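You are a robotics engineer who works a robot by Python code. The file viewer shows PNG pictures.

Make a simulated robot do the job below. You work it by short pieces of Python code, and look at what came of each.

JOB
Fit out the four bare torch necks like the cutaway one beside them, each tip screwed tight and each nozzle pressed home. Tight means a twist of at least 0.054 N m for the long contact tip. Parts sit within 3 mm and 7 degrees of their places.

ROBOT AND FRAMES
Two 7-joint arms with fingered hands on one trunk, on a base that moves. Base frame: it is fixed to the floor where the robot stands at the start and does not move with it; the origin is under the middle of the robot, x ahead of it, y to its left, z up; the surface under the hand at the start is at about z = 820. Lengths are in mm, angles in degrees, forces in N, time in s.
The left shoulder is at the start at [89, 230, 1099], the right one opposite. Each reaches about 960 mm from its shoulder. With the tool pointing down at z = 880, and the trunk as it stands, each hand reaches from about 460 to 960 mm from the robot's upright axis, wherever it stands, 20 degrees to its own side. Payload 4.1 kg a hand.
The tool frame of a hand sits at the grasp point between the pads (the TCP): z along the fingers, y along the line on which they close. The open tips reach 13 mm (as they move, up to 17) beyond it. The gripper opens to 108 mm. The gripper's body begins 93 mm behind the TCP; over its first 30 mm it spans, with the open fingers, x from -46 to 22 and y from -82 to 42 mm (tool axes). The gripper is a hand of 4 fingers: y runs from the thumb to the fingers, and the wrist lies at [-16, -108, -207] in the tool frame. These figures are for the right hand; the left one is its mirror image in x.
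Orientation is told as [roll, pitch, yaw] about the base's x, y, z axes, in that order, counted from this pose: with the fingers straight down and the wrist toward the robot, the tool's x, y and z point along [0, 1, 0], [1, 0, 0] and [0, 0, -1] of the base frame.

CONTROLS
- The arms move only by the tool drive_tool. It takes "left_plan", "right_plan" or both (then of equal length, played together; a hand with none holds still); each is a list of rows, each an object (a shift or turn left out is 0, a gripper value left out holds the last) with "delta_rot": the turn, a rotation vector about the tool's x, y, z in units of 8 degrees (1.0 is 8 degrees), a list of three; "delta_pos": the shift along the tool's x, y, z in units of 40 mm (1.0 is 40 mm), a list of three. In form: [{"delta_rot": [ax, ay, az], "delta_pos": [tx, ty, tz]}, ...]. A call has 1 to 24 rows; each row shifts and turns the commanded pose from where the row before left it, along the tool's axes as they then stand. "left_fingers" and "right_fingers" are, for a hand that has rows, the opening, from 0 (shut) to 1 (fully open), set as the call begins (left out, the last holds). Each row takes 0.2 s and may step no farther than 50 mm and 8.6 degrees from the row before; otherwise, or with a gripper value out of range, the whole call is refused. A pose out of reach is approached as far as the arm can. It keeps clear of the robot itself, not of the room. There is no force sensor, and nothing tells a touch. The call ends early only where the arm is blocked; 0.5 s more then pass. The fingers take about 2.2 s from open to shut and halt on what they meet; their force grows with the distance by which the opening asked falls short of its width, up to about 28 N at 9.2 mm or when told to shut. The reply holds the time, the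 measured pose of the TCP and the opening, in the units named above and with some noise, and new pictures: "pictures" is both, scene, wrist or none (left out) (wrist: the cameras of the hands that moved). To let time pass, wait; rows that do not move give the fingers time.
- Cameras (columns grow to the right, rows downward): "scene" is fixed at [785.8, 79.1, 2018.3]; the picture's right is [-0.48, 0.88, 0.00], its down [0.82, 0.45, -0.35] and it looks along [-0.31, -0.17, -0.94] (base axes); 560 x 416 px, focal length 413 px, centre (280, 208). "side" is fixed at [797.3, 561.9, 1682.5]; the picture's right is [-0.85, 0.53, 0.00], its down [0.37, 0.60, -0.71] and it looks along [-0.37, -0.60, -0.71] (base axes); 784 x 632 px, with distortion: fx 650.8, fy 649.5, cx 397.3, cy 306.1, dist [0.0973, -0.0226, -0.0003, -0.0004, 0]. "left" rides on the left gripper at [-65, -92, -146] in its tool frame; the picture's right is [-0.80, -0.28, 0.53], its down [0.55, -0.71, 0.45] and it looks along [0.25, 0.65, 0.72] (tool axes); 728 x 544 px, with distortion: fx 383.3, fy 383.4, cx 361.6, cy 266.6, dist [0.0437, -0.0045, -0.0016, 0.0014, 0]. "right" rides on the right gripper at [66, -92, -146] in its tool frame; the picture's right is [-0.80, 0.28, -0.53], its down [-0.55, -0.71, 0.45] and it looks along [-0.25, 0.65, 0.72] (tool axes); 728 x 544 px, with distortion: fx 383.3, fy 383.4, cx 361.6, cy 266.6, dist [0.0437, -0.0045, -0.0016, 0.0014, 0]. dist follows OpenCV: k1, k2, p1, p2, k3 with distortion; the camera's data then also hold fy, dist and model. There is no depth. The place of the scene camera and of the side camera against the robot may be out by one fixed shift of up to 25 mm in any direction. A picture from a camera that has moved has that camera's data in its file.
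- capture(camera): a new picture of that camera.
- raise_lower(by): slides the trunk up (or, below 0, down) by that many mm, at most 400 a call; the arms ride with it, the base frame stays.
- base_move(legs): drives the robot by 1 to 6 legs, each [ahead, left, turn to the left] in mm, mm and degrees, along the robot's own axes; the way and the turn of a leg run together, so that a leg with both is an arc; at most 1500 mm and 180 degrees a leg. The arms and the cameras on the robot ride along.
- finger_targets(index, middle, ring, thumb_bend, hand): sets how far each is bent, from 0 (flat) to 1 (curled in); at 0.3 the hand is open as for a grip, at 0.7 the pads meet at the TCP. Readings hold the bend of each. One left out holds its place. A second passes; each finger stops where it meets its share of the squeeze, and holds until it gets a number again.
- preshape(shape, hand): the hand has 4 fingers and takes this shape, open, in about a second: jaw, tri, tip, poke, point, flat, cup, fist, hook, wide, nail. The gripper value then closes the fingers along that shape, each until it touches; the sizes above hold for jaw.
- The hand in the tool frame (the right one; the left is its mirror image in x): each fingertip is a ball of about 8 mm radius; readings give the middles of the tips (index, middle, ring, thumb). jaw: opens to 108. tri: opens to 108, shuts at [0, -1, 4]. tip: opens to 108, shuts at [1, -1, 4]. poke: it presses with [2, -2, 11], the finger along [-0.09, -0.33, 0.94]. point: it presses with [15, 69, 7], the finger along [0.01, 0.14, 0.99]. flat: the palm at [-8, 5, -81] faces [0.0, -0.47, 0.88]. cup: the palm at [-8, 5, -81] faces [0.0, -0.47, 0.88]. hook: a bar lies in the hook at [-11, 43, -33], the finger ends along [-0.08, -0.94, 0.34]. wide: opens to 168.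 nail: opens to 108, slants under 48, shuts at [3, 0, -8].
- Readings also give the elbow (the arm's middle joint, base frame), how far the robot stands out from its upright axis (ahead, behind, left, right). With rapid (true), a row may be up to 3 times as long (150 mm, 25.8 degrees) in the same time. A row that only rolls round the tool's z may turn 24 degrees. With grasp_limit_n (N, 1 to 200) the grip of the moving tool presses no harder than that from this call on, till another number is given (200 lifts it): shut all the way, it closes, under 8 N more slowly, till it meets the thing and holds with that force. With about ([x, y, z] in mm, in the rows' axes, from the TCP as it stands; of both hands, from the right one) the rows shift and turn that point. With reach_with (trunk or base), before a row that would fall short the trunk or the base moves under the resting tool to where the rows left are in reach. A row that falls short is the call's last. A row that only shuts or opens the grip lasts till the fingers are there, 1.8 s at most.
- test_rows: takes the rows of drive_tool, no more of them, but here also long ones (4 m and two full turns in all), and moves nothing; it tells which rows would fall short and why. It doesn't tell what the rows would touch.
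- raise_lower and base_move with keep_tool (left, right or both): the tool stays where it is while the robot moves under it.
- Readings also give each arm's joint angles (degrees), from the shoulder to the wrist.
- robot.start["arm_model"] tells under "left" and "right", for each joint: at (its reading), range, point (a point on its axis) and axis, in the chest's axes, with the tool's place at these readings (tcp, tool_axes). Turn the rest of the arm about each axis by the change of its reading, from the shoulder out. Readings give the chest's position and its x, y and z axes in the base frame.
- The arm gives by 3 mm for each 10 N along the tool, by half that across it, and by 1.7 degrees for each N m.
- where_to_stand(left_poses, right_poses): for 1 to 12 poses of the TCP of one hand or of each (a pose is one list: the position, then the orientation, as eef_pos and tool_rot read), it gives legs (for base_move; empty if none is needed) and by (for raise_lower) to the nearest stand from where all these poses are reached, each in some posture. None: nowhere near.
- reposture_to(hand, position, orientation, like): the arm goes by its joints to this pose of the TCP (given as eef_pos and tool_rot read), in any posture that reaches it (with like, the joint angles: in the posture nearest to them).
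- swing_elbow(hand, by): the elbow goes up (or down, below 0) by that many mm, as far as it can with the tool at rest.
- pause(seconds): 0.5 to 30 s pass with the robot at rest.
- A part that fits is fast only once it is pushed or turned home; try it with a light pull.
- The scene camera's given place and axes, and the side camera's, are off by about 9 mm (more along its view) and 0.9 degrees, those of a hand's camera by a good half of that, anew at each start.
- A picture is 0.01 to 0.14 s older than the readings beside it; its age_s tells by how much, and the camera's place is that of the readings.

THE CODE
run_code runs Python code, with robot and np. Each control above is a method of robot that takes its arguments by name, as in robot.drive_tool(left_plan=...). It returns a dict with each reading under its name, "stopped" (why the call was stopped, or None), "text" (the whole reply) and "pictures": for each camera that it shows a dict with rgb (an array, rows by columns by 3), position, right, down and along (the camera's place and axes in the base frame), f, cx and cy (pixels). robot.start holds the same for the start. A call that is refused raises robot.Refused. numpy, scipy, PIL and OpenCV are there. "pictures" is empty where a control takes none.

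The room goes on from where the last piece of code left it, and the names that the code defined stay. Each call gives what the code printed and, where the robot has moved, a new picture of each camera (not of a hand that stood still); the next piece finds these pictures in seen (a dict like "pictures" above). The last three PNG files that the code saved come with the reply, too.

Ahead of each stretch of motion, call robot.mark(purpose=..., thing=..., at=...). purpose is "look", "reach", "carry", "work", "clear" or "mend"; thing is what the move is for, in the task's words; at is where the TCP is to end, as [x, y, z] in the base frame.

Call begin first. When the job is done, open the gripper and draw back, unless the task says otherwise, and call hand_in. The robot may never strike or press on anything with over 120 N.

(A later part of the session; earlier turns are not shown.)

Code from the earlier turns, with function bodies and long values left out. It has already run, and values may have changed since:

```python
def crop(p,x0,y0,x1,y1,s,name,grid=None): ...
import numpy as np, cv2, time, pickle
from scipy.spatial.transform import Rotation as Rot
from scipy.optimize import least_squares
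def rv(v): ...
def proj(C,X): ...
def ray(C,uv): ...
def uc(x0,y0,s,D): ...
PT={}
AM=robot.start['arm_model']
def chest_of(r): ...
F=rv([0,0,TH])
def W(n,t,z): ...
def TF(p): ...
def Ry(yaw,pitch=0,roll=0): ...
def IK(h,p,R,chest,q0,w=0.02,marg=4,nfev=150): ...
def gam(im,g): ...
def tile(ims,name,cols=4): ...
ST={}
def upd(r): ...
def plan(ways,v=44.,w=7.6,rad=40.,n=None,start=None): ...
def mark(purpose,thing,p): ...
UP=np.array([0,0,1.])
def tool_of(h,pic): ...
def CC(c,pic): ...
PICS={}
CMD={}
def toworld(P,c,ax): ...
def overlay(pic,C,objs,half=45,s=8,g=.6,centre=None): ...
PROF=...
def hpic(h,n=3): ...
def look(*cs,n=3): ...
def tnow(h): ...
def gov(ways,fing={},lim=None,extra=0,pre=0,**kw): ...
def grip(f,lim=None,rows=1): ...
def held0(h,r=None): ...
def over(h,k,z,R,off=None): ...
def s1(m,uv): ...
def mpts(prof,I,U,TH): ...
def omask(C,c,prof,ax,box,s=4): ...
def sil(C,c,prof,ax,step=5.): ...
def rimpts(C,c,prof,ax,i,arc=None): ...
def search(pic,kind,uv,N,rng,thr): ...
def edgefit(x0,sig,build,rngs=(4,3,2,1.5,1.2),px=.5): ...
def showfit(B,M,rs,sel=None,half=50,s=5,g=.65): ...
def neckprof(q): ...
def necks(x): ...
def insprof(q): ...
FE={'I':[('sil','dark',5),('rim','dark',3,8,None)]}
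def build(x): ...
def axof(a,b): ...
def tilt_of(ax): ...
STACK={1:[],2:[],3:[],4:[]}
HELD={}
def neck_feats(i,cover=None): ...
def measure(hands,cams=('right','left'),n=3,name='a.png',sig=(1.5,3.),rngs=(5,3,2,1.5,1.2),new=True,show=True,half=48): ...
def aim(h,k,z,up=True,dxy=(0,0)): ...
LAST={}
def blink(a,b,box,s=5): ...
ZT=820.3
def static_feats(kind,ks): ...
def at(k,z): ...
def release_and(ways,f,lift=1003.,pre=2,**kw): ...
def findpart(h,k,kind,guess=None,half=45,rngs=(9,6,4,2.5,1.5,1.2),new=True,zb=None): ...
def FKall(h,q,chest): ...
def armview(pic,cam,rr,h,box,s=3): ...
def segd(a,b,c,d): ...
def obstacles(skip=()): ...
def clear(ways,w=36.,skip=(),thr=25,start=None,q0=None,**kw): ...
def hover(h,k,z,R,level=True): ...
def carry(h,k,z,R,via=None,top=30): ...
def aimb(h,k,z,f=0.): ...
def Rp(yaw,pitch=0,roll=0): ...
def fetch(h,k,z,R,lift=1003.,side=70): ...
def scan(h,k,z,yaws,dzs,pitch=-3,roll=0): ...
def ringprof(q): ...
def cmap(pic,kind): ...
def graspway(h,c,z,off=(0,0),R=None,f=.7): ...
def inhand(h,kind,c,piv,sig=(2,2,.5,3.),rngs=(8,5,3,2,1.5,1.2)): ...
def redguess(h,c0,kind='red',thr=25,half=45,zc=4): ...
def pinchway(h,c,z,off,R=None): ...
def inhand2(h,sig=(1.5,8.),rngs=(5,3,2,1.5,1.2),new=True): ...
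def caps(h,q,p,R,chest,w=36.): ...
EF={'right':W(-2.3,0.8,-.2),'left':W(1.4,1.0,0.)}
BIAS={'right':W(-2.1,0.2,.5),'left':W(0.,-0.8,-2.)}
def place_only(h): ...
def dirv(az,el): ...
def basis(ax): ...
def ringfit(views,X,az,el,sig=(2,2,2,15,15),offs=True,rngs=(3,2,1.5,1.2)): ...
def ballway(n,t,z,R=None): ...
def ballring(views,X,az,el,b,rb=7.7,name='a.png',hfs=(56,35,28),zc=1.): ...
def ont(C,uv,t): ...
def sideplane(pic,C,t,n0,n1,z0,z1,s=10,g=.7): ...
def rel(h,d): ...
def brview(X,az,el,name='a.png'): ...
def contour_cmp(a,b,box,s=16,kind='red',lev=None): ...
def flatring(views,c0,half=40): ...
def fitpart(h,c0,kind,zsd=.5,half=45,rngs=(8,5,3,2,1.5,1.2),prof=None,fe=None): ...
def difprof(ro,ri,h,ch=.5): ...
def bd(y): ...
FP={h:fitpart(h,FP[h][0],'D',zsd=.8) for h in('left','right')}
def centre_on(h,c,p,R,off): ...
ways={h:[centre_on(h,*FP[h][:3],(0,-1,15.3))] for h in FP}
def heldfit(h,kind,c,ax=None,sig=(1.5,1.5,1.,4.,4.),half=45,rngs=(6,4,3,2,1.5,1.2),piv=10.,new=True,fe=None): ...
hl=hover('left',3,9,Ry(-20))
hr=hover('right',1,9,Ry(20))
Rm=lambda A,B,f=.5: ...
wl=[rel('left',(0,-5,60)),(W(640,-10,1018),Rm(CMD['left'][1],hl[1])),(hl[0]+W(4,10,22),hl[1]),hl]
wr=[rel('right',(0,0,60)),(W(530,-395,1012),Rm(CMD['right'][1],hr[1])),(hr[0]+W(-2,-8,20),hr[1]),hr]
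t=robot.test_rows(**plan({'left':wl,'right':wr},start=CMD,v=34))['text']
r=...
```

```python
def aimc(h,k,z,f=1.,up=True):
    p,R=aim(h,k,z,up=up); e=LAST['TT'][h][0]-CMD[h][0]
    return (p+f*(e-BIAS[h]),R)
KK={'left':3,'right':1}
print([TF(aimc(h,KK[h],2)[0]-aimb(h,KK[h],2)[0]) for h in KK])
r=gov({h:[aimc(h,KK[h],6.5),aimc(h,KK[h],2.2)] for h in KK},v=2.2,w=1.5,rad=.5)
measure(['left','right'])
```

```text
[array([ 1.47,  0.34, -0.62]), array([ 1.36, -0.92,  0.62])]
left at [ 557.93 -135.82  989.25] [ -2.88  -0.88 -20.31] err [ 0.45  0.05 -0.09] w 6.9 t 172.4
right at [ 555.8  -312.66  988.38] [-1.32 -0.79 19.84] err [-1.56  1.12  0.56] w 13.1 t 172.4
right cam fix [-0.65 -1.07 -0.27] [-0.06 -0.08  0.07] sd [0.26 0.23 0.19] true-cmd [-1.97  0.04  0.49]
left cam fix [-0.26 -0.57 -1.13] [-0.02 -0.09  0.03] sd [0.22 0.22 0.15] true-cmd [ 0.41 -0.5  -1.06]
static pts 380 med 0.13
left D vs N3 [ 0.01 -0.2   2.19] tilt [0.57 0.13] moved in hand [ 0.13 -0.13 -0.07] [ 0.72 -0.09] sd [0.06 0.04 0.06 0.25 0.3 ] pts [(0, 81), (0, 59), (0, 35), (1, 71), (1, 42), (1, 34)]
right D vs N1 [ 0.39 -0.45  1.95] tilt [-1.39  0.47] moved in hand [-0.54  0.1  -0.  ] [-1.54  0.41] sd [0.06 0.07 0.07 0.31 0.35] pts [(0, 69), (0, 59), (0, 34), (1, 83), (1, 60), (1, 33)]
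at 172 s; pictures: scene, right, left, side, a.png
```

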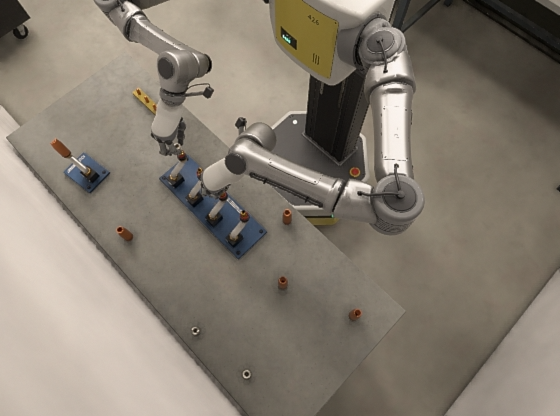

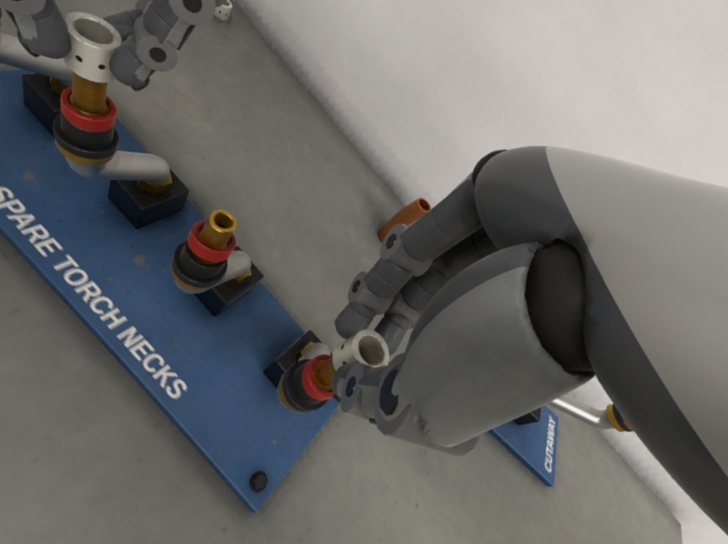

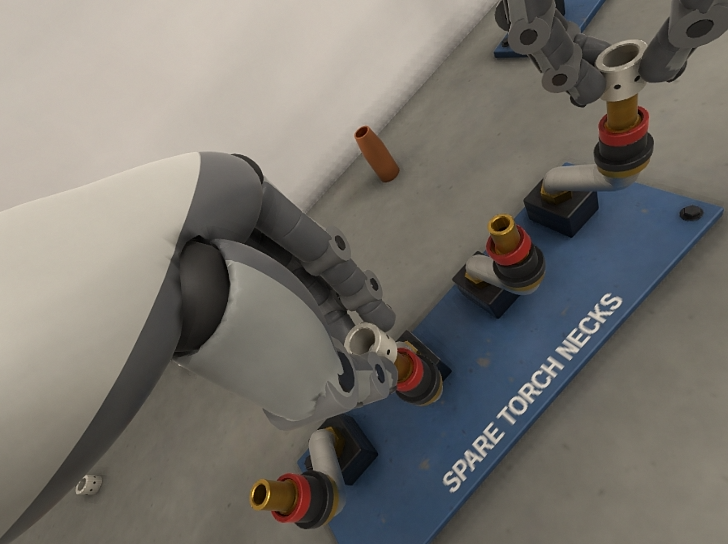

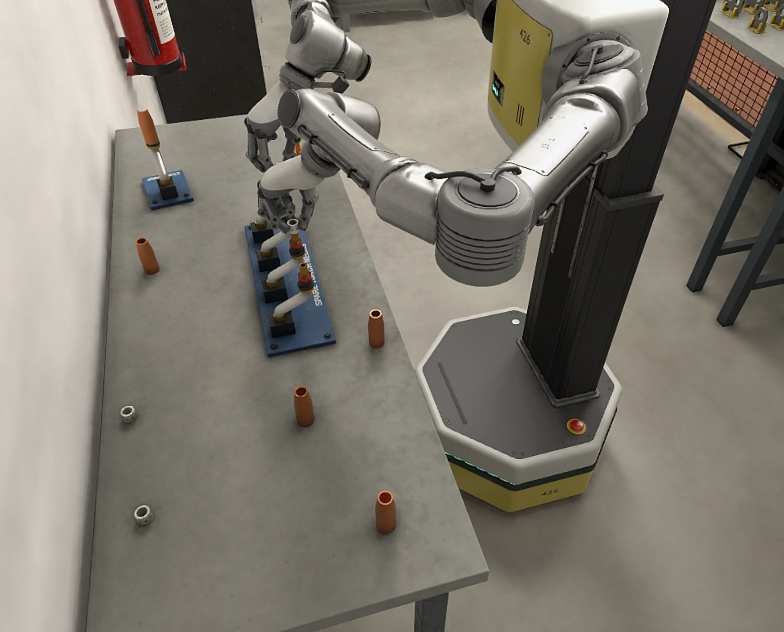

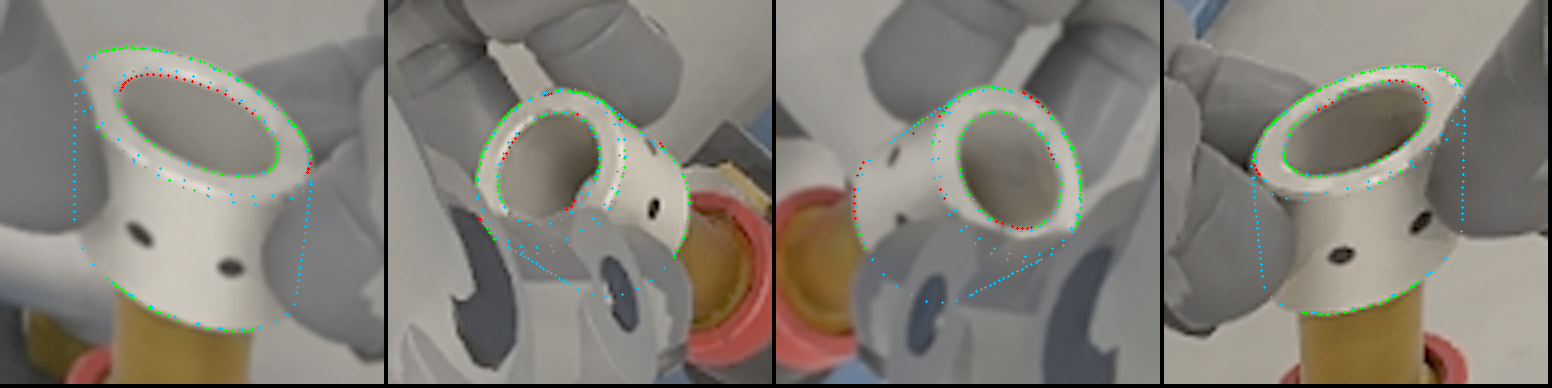

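```python
r=gov({h:[aimc(h,KK[h],0.6,f=0,up=(h=='right')),aimc(h,KK[h],-11,f=0,up=(h=='right'))] for h in KK},v=2.6,w=1.5,rad=.5)
print(r['left_fingertips'],r['right_fingertips'])
for k in(1,3): STACK[k].append(('D',-20*UP,UP))
measure(['left','right'])
```

```text
left at [ 557.71 -135.52  973.96] [ -2.79  -0.89 -20.31] err [ 0.24  0.14 -2.2 ] w 7.6 t 174.3
right at [ 555.91 -313.14  975.8 ] [-0.22 -1.7  19.85] err [-0.93  0.55  0.89] w 12.5 t 174.3
[[-10.0, 9.4, 4.7], [9.9, 9.9, 4.2], [27.7, -5.4, -71.1], [-0.5, -15.9, 3.6]] [[10.2, 11.8, 3.6], [-10.5, 14.2, 4.2], [-26.4, -4.0, -70.9], [-0.5, -13.4, 3.0]]
right cam fix [-0.59 -0.48 -0.97] [-0.1  -0.01  0.04] sd [0.29 0.23 0.18] true-cmd [-1.49 -0.1  -0.02]
left cam fix [ 0.32 -0.81 -0.63] [-0.1  -0.1   0.02] sd [0.2  0.24 0.14] true-cmd [ 0.8  -0.87 -2.67]
static pts 362 med 0.11
left D vs N3 [  0.03  -0.26 -12.51] tilt [-0.37  0.94] moved in hand [-0.03 -0.38 -0.11] [-0.95  0.85] sd [0.06 0.04 0.06 0.27 0.29] pts [(0, 96), (0, 58), (0, 41), (1, 73), (1, 51), (1, 29)]
right D vs N1 [ -0.33  -0.07 -10.02] tilt [-1.83  1.87] moved in hand [ 0.34 -0.67 -1.48] [-1.73  1.8 ] sd [0.05 0.08 0.08 0.37 0.34] pts [(0, 70), (0, 60), (0, 37), (1, 90), (1, 60), (1, 47)]
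at 174 s; pictures: scene, right, left, side, a.png
```

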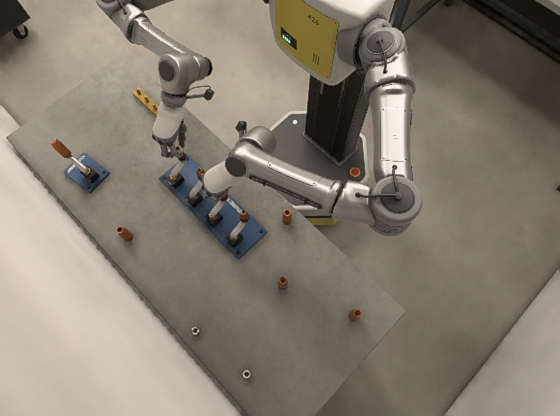

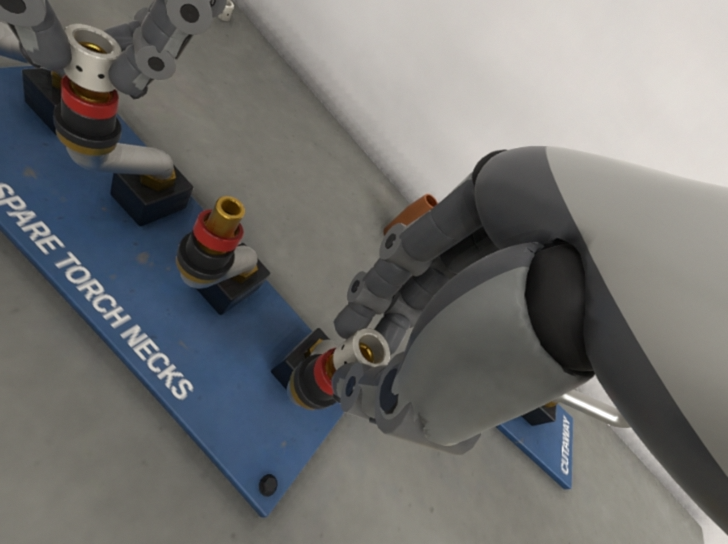

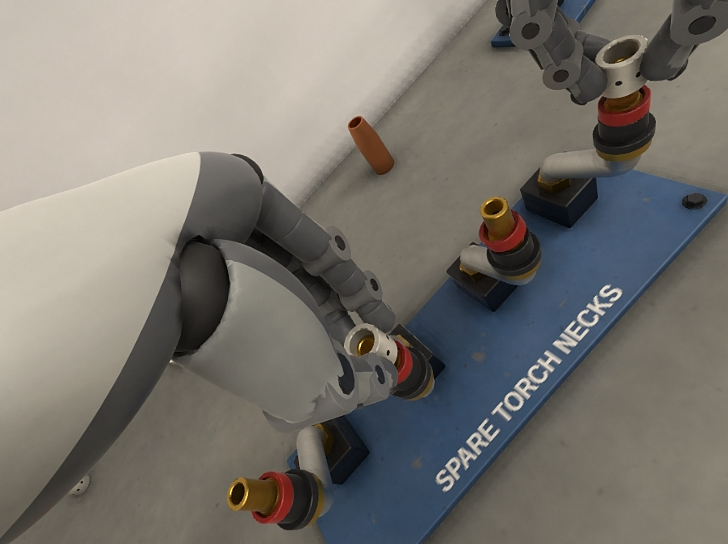

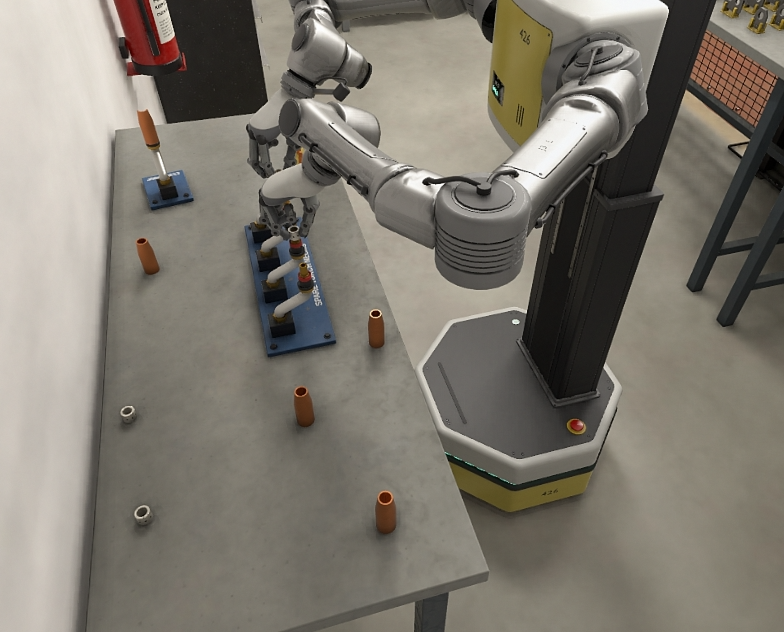

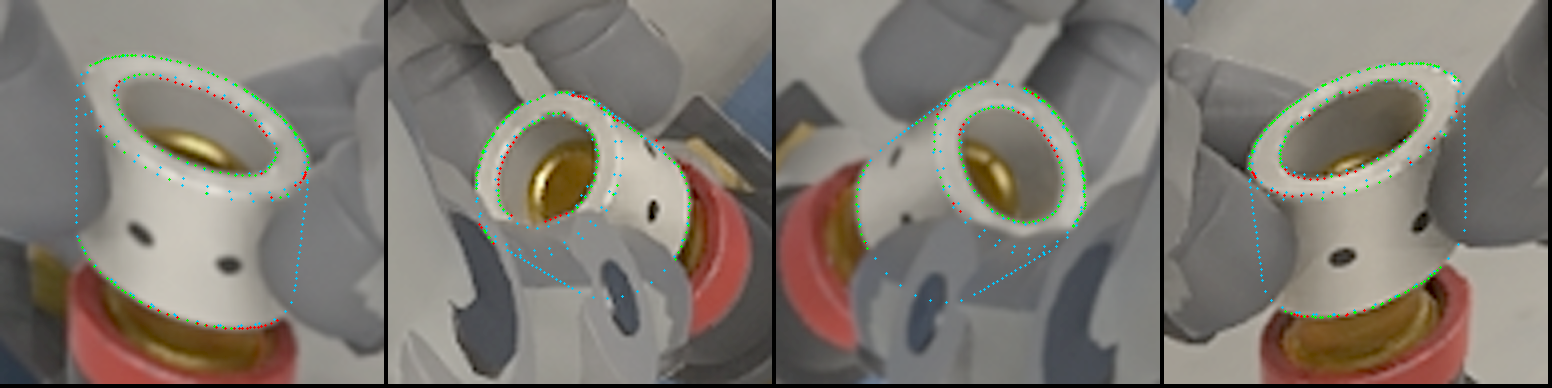

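```python
r=gov({'left':[aim('left',3,-19.6,up=False)],'right':[aim('right',1,-20.3,up=False)]},v=3,w=1.5)
measure(['left','right'],name='b.png')
mark('clear','diffusers',CMD['left'][0]+UP*45)
r=grip({'left':.33,'right':.33})
measure(['left','right'],sig=(1.5,3.))
```

```text
left at [ 556.91 -134.93  967.5 ] [ -2.87  -0.9  -20.28] err [-0.53  0.48 -1.56] w 7.0 t 175.8
right at [ 555.7  -314.1   966.04] [-0.26 -1.67 19.89] err [-1.48 -0.48  1.41] w 12.5 t 175.8
right cam fix [-0.12 -0.03 -0.79] [-0.08  0.    0.01] sd [0.27 0.21 0.16] true-cmd [-1.59 -0.71  0.66]
left cam fix [ 0.55 -0.97 -0.67] [-0.05 -0.1   0.  ] sd [0.19 0.22 0.14] true-cmd [ 0.28 -0.61 -2.05]
static pts 372 med 0.10
left D vs N3 [ -0.22   0.04 -18.94] tilt [-0.61 -0.15] moved in hand [-0.1   0.36 -0.03] [-0.21 -1.1 ] sd [0.06 0.04 0.06 0.26 0.3 ] pts [(0, 97), (0, 56), (0, 42), (1, 74), (1, 48), (1, 29)]
right D vs N1 [  0.18  -0.47 -19.67] tilt [-1.19 -0.29] moved in hand [0.03 0.32 0.06] [ 0.66 -2.18] sd [0.06 0.07 0.07 0.29 0.32] pts [(0, 75), (0, 54), (0, 37), (1, 99), (1, 51), (1, 42)]
left w 36.1 tips [[-9.5, 26.3, 4.1], [8.4, 24.8, 4.3], [27.4, -6.8, -60.0], [2.3, -27.0, 3.3]] circum (array([-2.7 , -0.15]), np.float64(27.310714160552966)) err [-0.4   0.41 -1.52] t 177.3 None
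right w 36.5 tips [[9.4, 25.3, 4.1], [-9.8, 25.1, 5.2], [-26.8, -6.7, -61.4], [-2.6, -27.2, 2.8]] circum (array([ 0.06, -0.19]), np.float64(27.14350081526572)) err [-1.05 -1.24  1.28] t 177.3 None
right cam fix [-0.12  0.13 -0.78] [-0.08  0.01 -0.  ] sd [0.27 0.21 0.17] true-cmd [-1.19 -1.32  0.53]
left cam fix [ 0.4  -0.72 -0.62] [-0.07 -0.11 -0.02] sd [0.19 0.23 0.14] true-cmd [ 0.29 -0.51 -1.95]
static pts 360 med 0.10
left D vs N3 [ -0.03   0.1  -20.17] tilt [ 0.36 -0.31] moved in hand [0.09 0.15 1.33] [ 0.98 -0.15] sd [0.04 0.03 0.05 0.18 0.19] pts [(0, 116), (0, 53), (0, 51), (1, 118), (1, 49), (1, 58)]
right D vs N1 [  0.02  -0.23 -19.8 ] tilt [-0.31 -0.78] moved in hand [ 0.99 -0.23 -0.02] [ 0.89 -0.5 ] sd [0.04 0.05 0.06 0.2  0.22] pts [(0, 99), (0, 50), (0, 44), (1, 120), (1, 52), (1, 44)]
at 177 s; pictures: scene, right, left, side, b.png, a.png
```

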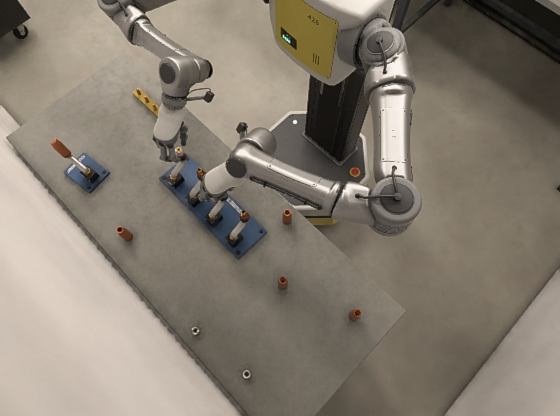

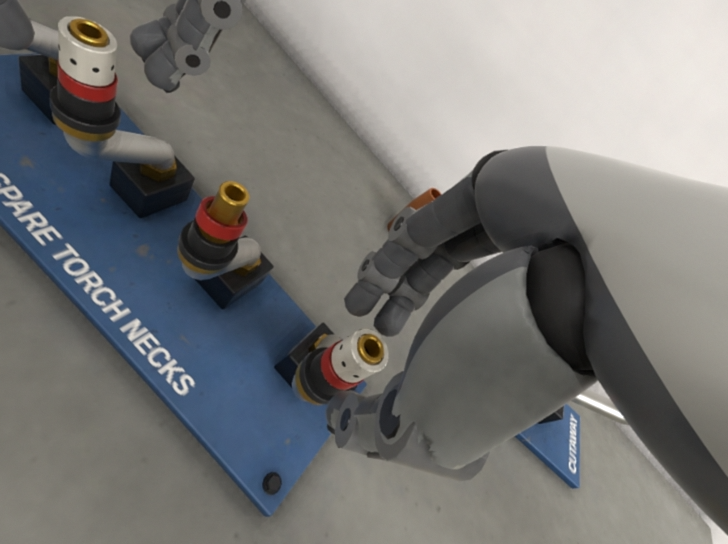

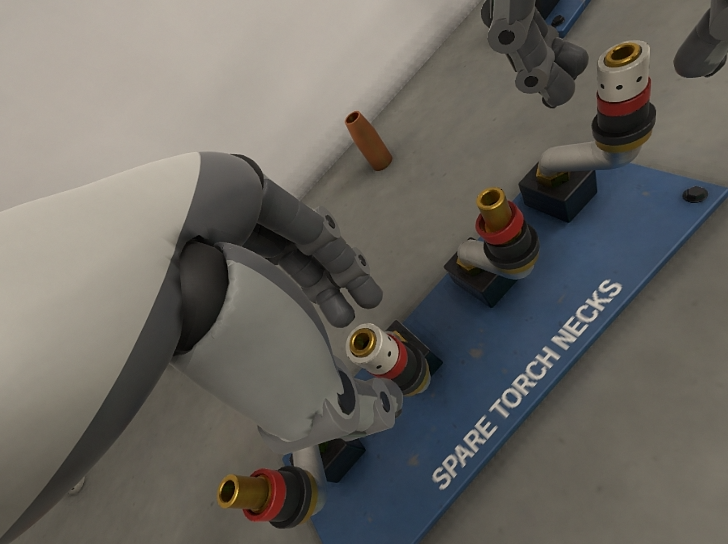

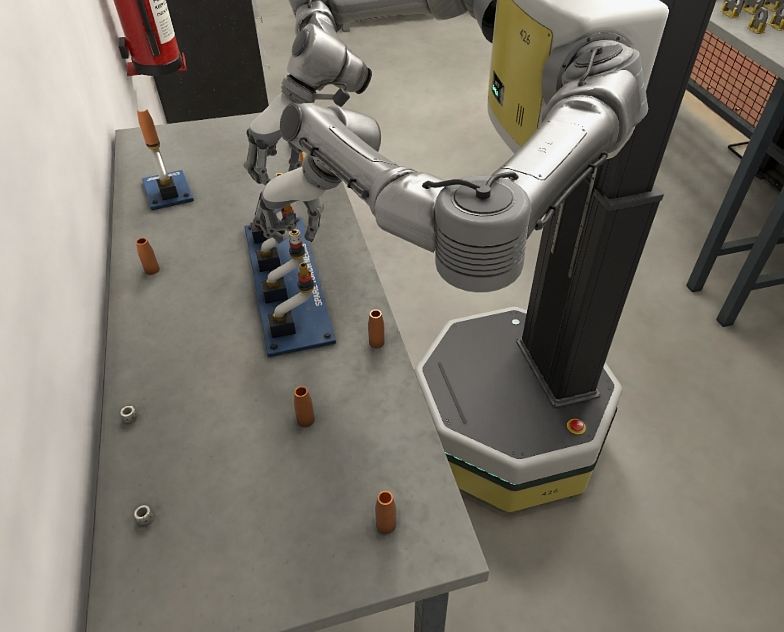

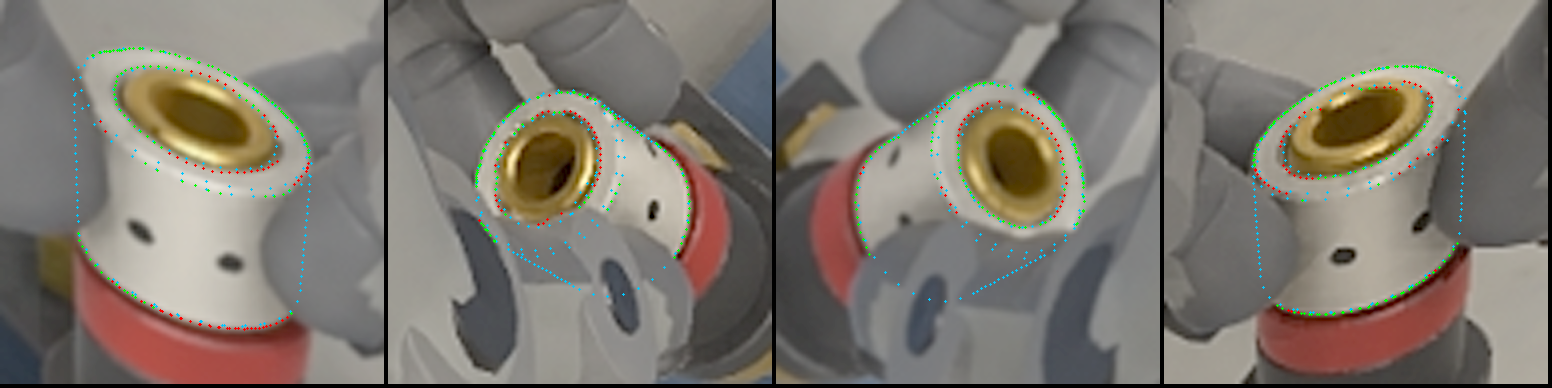

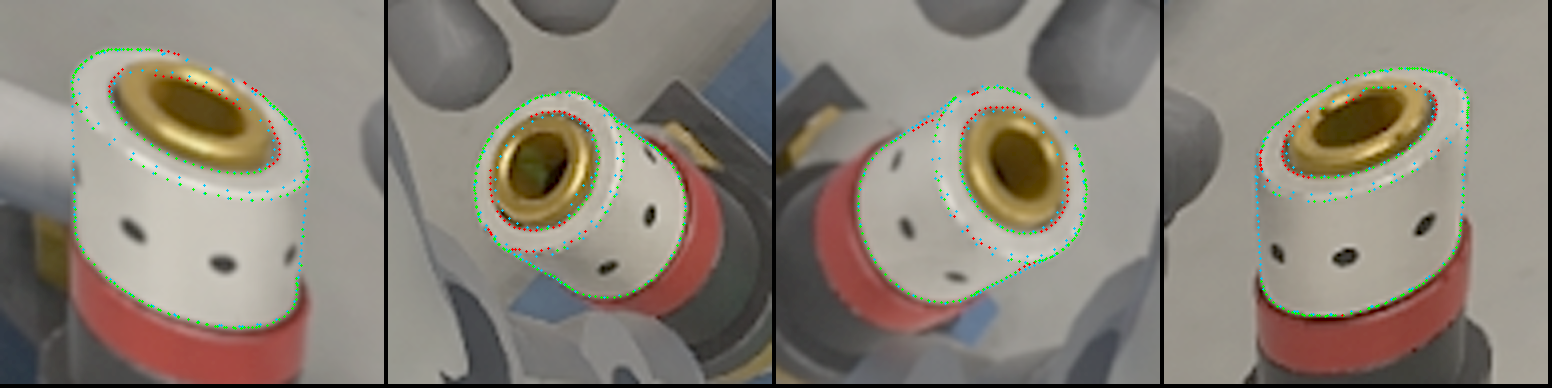

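```python
HELD.clear()
def ontoolx(C,uv,T,x):
    p,R=T; o=R.T@(C['t']-p); d=R.T@ray(C,uv); return o+d*((x-o[0])/d[0])
Cs,TT=LAST['Cs'],LAST['TT']
for uv in[(193,62),(222,10)]: print('left hand',ontoolx(Cs['right'],uv,TT['left'],-18))
for uv in[(531,80),(507,33)]: print('right hand',ontoolx(Cs['left'],uv,TT['right'],18))
for h in AM: print(h,AM[h]['range'])
ch=chest_of(ST['r']); print(ch[0])
q0=np.array([63,68,-73,89,-125,52,-121.])
def lean(R,a): return rv(-a*F[:,1])@R     # top of the hand leans toward the robot
for yaw in(0,20,35,50,60,70):
    for a in(0,6,10,14):
        R=lean(Ry(yaw),a); c=at('D3',ZT+12); p=c-R@np.array([0,-1,4.])
        q,e=IK('left',p,R,ch,q0,w=.02,marg=2); cp=caps('left',q,p,R,ch,36)
        wl_={n:916-max(TF(A)[0],TF(B)[0])-r_ for n,(A,B,r_) in cp.items()}; k=min(wl_,key=wl_.get)
        print(yaw,a,'IKerr %.1f'%e,q.round(),k,'%.0f'%wl_[k],'cam %.0f'%wl_['cam'])
```

```text
left hand [-18.    33.48  -9.75]
left hand [-18.    40.68 -35.88]
right hand [ 18.    32.99 -11.37]
right hand [ 18.    39.76 -37.89]
left [[-66.0, 170.0], [-23.0, 147.0], [-147.0, 147.0], [2.0, 144.0], [-164.0, 164.0], [-115.0, 115.0], [-172.0, 172.0]]
right [[-66.0, 170.0], [-23.0, 147.0], [-147.0, 147.0], [2.0, 144.0], [-164.0, 164.0], [-115.0, 115.0], [-172.0, 172.0]]
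[ -64.2 -238.3 1203.9]
0 0 IKerr 5.6 [  71.   39.  -81.   32.  -90.   36. -170.] mid1 -12 cam 133
0 6 IKerr 0.0 [  64.   41.  -63.   38. -109.   36. -167.] mid1 -7 cam 149
0 10 IKerr 0.0 [  64.   43.  -67.   43. -112.   31. -160.] mid1 -3 cam 160
0 14 IKerr 0.0 [  65.   45.  -71.   47. -117.   26. -150.] mid1 1 cam 169
20 0 IKerr 0.0 [  70.   36.  -66.   32. -119.   48. -142.] idx1 -10 cam 103
20 6 IKerr 0.0 [  68.   40.  -70.   42. -125.   44. -130.] idx1 -6 cam 119
20 10 IKerr 0.0 [  68.   42.  -71.   47. -131.   42. -122.] idx1 -2 cam 130
20 14 IKerr 0.0 [  67.   43.  -71.   51. -138.   41. -115.] idx1 1 cam 140
35 0 IKerr 0.0 [  72.   32.  -68.   28. -126.   55. -124.] idx1 -7 cam 74
35 6 IKerr 0.0 [  71.   37.  -70.   39. -132.   53. -113.] idx1 -2 cam 91
35 10 IKerr 0.0 [  69.   39.  -71.   45. -137.   52. -106.] idx1 2 cam 102
35 14 IKerr 0.0 [  68.   40.  -70.   50. -143.   52.  -99.] idx1 5 cam 112
50 0 IKerr 0.1 [  75.   25.  -67.   15. -131.   60. -115.] idx1 1 cam 42
50 6 IKerr 0.0 [  73.   31.  -71.   32. -134.   61. -101.] idx1 5 cam 59
50 10 IKerr 0.0 [  71.   34.  -71.   39. -138.   60.  -94.] idx1 9 cam 71
50 14 IKerr 0.0 [  70.   36.  -71.   44. -143.   60.  -88.] idx1 12 cam 82
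60 0 IKerr 4.7 [  76.   19.  -36.    7. -162.   63. -110.] idx1 7 cam 21
60 6 IKerr 0.0 [  75.   26.  -70.   22. -134.   64.  -97.] idx1 12 cam 38
60 10 IKerr 0.0 [  73.   30.  -71.   31. -137.   64.  -89.] idx1 15 cam 49
60 14 IKerr 0.0 [  72.   33.  -71.   38. -141.   64.  -82.] idx1 18 cam 60
70 0 IKerr 14.4 [  76.   18.  -38.    7. -162.   67. -100.] cam -1 cam -1
70 6 IKerr 2.1 [  76.   18.  -40.    7. -162.   65.  -96.] cam 17 cam 17
70 10 IKerr 0.0 [  75.   24.  -70.   20. -136.   67.  -86.] idx1 22 cam 28
70 14 IKerr 0.0 [  73.   28.  -71.   30. -139.   68.  -78.] idx1 26 cam 40
at 177 s; pictures: none, as the robot has not moved
```

```python
RD3=lean(Ry(45),6); RT=Ry(35)
def gripway(h,c,zc,R,off=(0,-1,4.)):
    return (np.r_[c[:2],zc]-R@np.array(off,float)-EF[h],R)
EF['left']=W(1.8,0,0); EF['right']=W(-2.,1.4,0)
ul=(CMD['left'][0]+UP*40,Ry(-18)); ur=(CMD['right'][0]+UP*40,Ry(20))
hl=gripway('left',at('D3',ZT)+W(-4,0,0),859.,RD3); hr=gripway('right',at('T1',ZT),878.,RT,(1,-1,4))
wl=[(W(640,-80,1010),Ry(0)),(W(820,55,930),RD3),hl]
wr=[(W(548,-390,1005),Ry(25)),(W(510,-490,935),RT),hr]
q=clear({'left':[ul],'right':[ur]},v=25,w=36)
st={'left':ul,'right':ur}
clear({'left':wl,'right':wr},start=st,q0=q,w=36)
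print(robot.test_rows(**plan({'left':[ul]+wl+[gripway('left',at('D3',ZT),832.5,RD3)],'right':[ur]+wr+[gripway('right',at('T1',ZT),845.,RT)]},start=CMD))['text'])
```

```text
2 rows; end q {'left': [79.0, 61.0, -68.0, 118.0, -117.0, 70.0, -119.0], 'right': [65.0, 51.0, -64.0, 135.0, 46.0, -85.0, 75.0]} near: {('left', 'thumb2', 'N3'): (19, 0), ('left', 'idx2', 'N3'): (19, 0), ('left', 'mid2', 'N3'): (19, 0), ('right', 'thumb2', 'N1'): (15, 0), ('right', 'idx2', 'N1'): (17, 0), ('right', 'mid2', 'N1'): (16, 0)}
13 rows; end q {'left': [73.0, 37.0, -69.0, 43.0, -134.0, 63.0, -103.0], 'right': [33.0, 85.0, -61.0, 138.0, 38.0, -42.0, 45.0]} near: {('left', 'idx1', 'wall'): (6, 12), ('left', 'idx2', 'wall'): (8, 12), ('left', 'mid1', 'wall'): (20, 12), ('left', 'mid2', 'wall'): (22, 12)}
every row is in reach
left fingertips at the last pose, as now bent (base frame): [[874.0, -173.0, 837.0], [865.0, -158.0, 835.0], [822.0, -156.0, 895.0], [823.0, -189.0, 832.0]]
right fingertips at the last pose, as now bent (base frame): [[341.0, -622.0, 845.0], [346.0, -640.0, 845.0], [321.0, -667.0, 910.0], [294.0, -649.0, 846.0]]
at 177 s; pictures: scene, side
```

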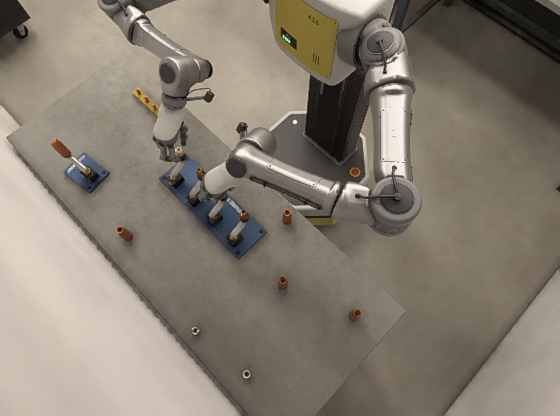

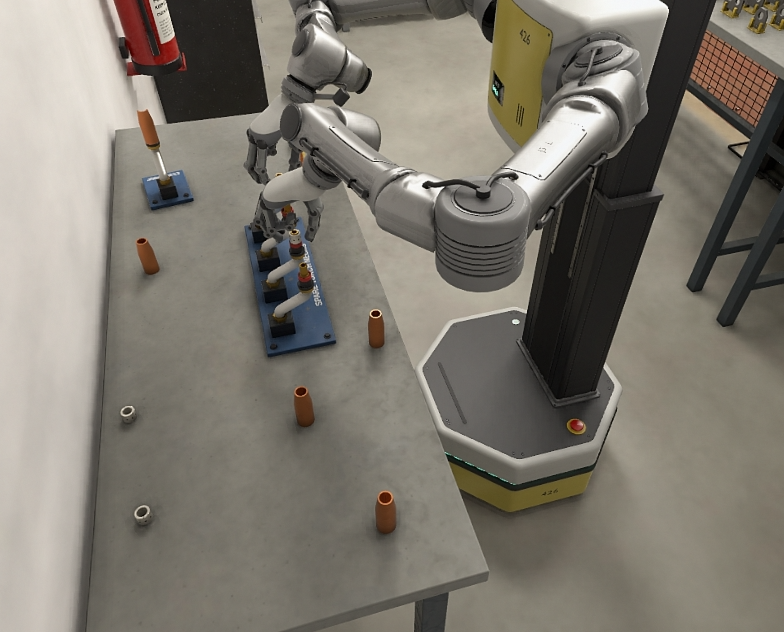

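```python
r=gov({'left':[ul],'right':[ur]},v=22)
mark('reach','diffuser and contact tip',at('T1',849))
r=upd(robot.preshape(shape='tip',hand='right')); print(r['right_fingertips'])
r=gov({'left':wl,'right':wr},fing={'left':.31,'right':.22},v=38)
print(r['left_fingertips'],r['right_fingertips'])
look('left','right',n=4)
FP={'left':fitpart('left',at('D3',ZT),'D',zsd=.8)}
C=CC('right',PICS['right']); ims=FP['left'][3]
for k in('T1','T2'):
    uv=np.round(proj(C,at(k,845))).astype(int); print(k,uv)
    x0,y0=np.clip(uv-45,0,[728-90,544-90]); ims.append(gam(crop(PICS['right'],x0,y0,x0+90,y0+90,6,None),.8))
tile(ims,'a.png',3)
```

```text
left at [ 557.15 -135.78 1009.7 ] [  0.07  -0.2  -18.39] err [-0.29 -0.37  0.64] w 36.1 t 178.2
right at [ 555.37 -315.44 1003.81] [ 0.39  0.03 19.94] err [-1.81 -1.83 -0.83] w 37.1 t 178.2
[[-0.4, 60.9, 2.7], [-10.3, -3.5, -46.9], [-27.3, -7.8, -60.0], [-7.6, -59.0, 1.5]]
left at [859.82  67.93 863.18] [-4.43 -4.52 44.82] err [ 3.22 -1.97  0.13] w 33.9 t 183.0
right at [ 487.87 -522.69  882.1 ] [ 0.31  0.01 34.89] err [-1.96  1.31  0.1 ] w 24.2 t 183.0
[[-9.2, 24.8, 3.5], [8.7, 23.4, 4.0], [27.4, -6.8, -60.0], [1.9, -25.0, 3.2]] [[0.2, 19.2, 3.9], [-8.9, -4.0, -49.8], [-27.3, -7.8, -60.0], [-0.6, -20.2, 3.4]]
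left D at [862.02  69.28 819.89] moved [-0.09  0.08 -0.41] sd [0.15 0.2  0.35] inl 188 of 212 in tool [ 2.76 -0.91 43.27] tool-cmd [ 3.22 -1.97  0.13]
T1 [324 373]
T2 [368 457]
at 183 s; pictures: scene, right, left, side, a.png
```

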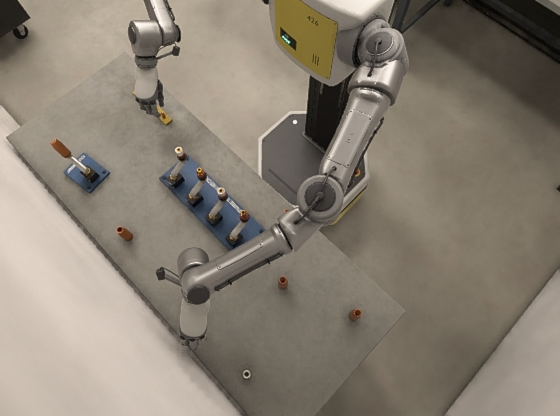

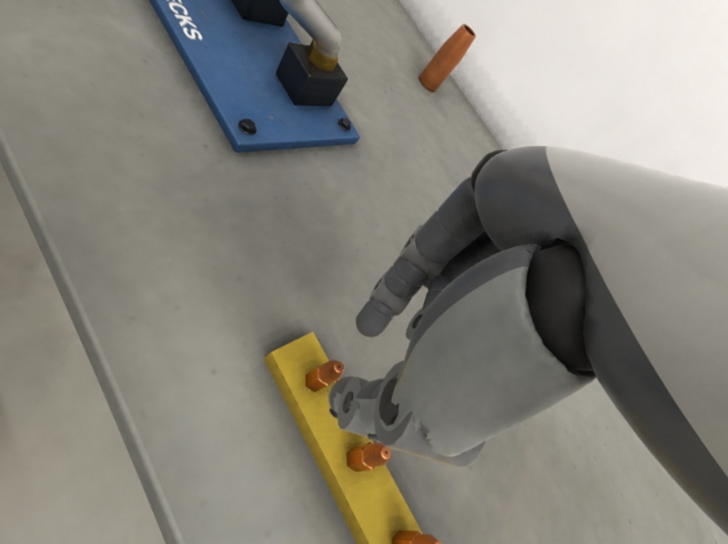

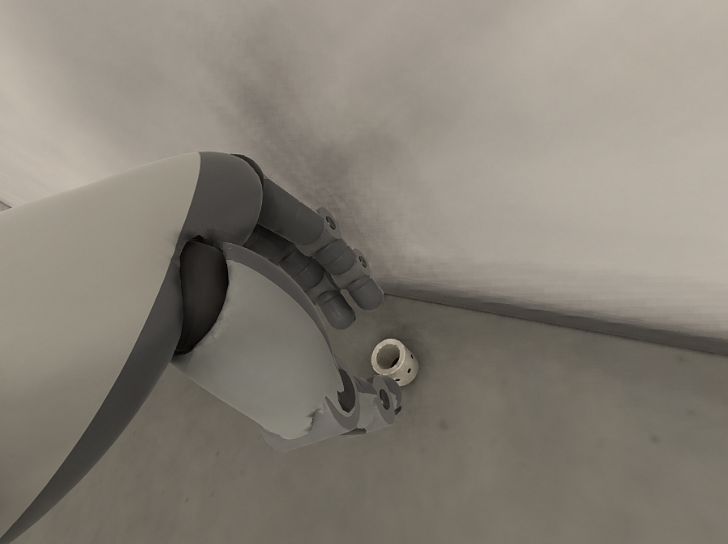

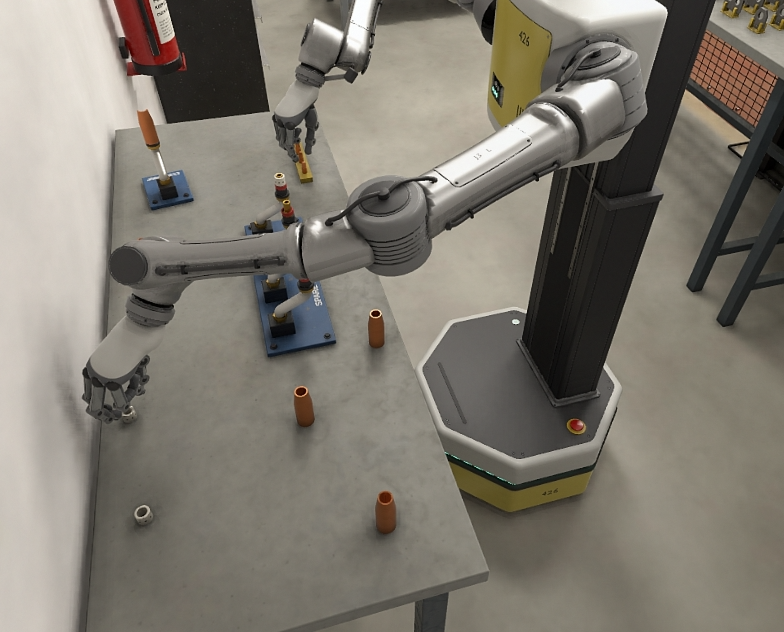

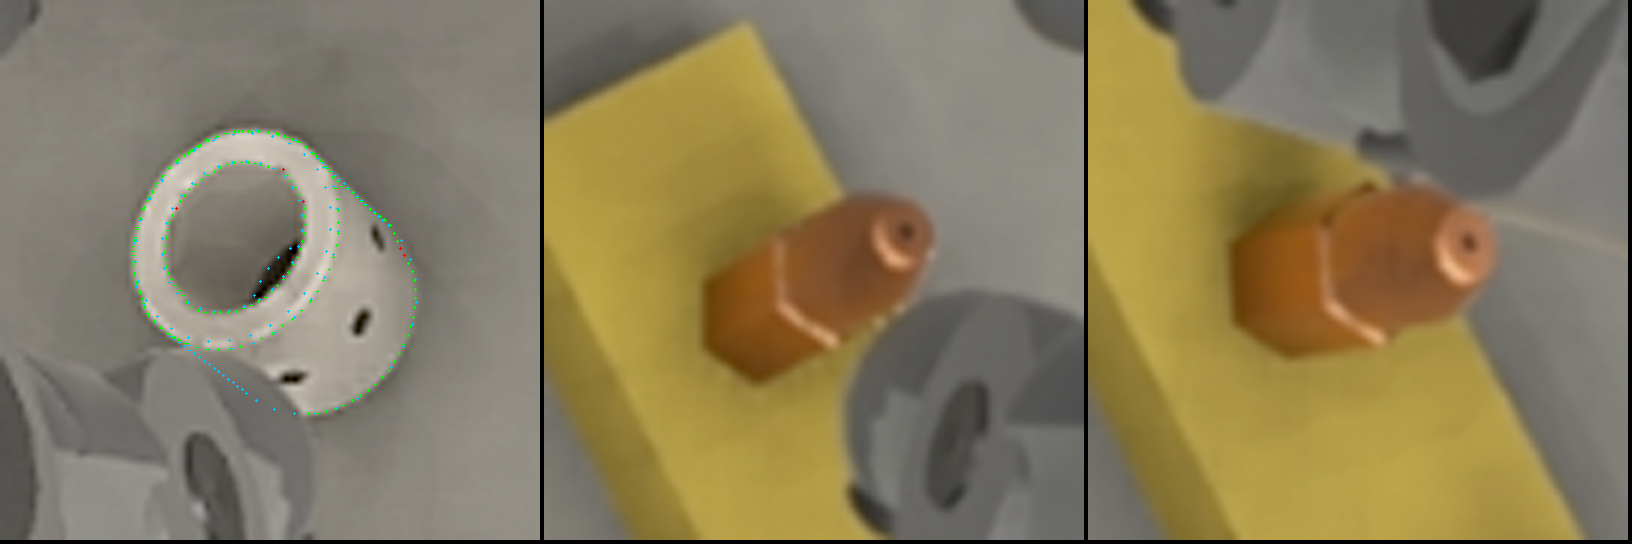

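```python
pic=PICS['right']; C=CC('right',pic)
def crop_org(k): 
    uv=np.round(proj(C,at(k,845))).astype(int); return np.clip(uv-45,0,[728-90,544-90])
o1,o2=crop_org('T1'),crop_org('T2')
P1=uc(*o1,6,{'top':(905-544,231),'b0':(704-544,286),'b1':(703-544,343),'b2':(760-544,383),'t0':(778-544,237),'t1':(781-544,305),'t2':(836-544,346)})
P2=uc(*o2,6,{'top':(1469-1088,242),'b0':(1231-1088,245),'b1':(1232-1088,320),'b2':(1293-1088,358),'t0':(1323-1088,230),'t1':(1331-1088,306),'t2':(1385-1088,343)})
def hexpts(c,a,Rc,z0,z1):
    out={}
    for i in range(3):
        d=W(np.cos(np.radians(a+60*i)),np.sin(np.radians(a+60*i)),0)*Rc
        out['b%d'%i]=c+d+UP*z0; out['t%d'%i]=c+d+UP*z1
    return out
def f(x):
    res=[]
    for P_,k,j in((P1,'T1',0),(P2,'T2',1)):
        c=at(k,0)+W(x[4+3*j],x[5+3*j],0); H=hexpts(c,x[6+3*j],x[0],x[1],x[2]); H['top']=c+UP*x[3]
        res+=[proj(C,H[n])-P_[n] for n in P_]
    return np.r_[np.concatenate(res),x[4:6]/1.,x[7:9]/1.]
best=min((least_squares(f,[5.7,833,844,858,0,0,a,0,0,a]) for a in(30,60,90,120,150)),key=lambda s:s.cost)
print(best.x,best.cost); 
x=best.x
ims=[]
for k,j,o in(('T1',0,o1),('T2',1,o2)):
    c=at(k,x[1])+W(x[4+3*j],x[5+3*j],0)
    prof=[(0,0),(x[0]*.866,0),(x[0]*.866,x[2]-x[1]),(4.6,x[2]-x[1]),(4.6,x[3]-x[1]-7),(2.8,x[3]-x[1]),(0,x[3]-x[1])]
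    ims.append(overlay(pic,C,[(c,prof,UP)],half=30,s=10,g=.8))
tile(ims,'a.png',2)
```

```text
[  5.7  832.73 847.56 860.53  -0.38  -0.63 120.31   0.45   0.19 120.41] 2.2243262210171193
at 183 s; pictures: a.png
```

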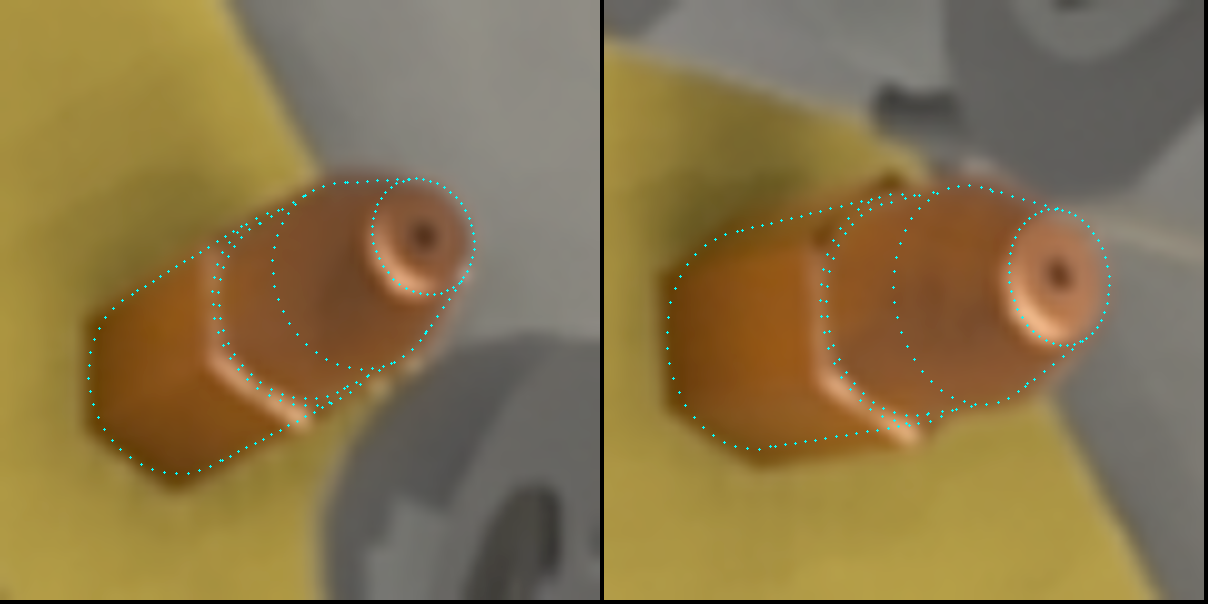

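```python
RT=Ry(30.3); cT=at('T1',832.7)+W(-.38,-.63,0)
EF['left']=W(2.2,-0.8,0); EF['right']=W(-1.9,1.3,0)
wl=[gripway('left',FP['left'][0],845.,RD3),gripway('left',FP['left'][0],832.8,RD3)]
wr=[gripway('right',cT,860.,RT,(0.5,-.7,3.7)),gripway('right',cT,843.5,RT,(0.5,-.7,3.7))]
r=gov({'left':wl,'right':wr},v=10,rad=5)
print(r['left_fingertips'],r['right_fingertips'])
look('left','right',n=4)
FP={'left':fitpart('left',FP['left'][0],'D',zsd=.8)}
C=CC('right',PICS['right']); ims=FP['left'][3]
o1=crop_org('T1'); o2=crop_org('T2')
for o in(o1,o2): ims.append(gam(crop(PICS['right'],o[0],o[1],o[0]+90,o[1]+90,6,None),.8))
tile(ims,'a.png',3); print(o1,o2)
```

```text
left at [863.    69.52 838.02] [-4.4  -4.55 44.79] err [ 2.9  -1.27  1.17] w 33.9 t 185.1
right at [ 485.6 -522.3  846.9] [ 0.25 -0.02 30.16] err [-3.21  2.07 -0.3 ] w 24.2 t 185.1
[[-9.2, 24.8, 3.5], [8.7, 23.4, 4.0], [27.4, -6.8, -60.0], [1.9, -25.0, 3.2]] [[0.2, 19.2, 3.9], [-8.9, -4.0, -49.8], [-27.3, -7.8, -60.0], [-0.6, -20.2, 3.4]]
left D at [863.    69.53 820.48] moved [0.98 0.25 0.58] sd [0.12 0.18 0.26] inl 204 of 244 in tool [ 1.35 -1.39 17.43] tool-cmd [ 2.9  -1.27  1.17]
[319 306] [376 395]
at 185 s; pictures: scene, right, left, side, a.png
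```

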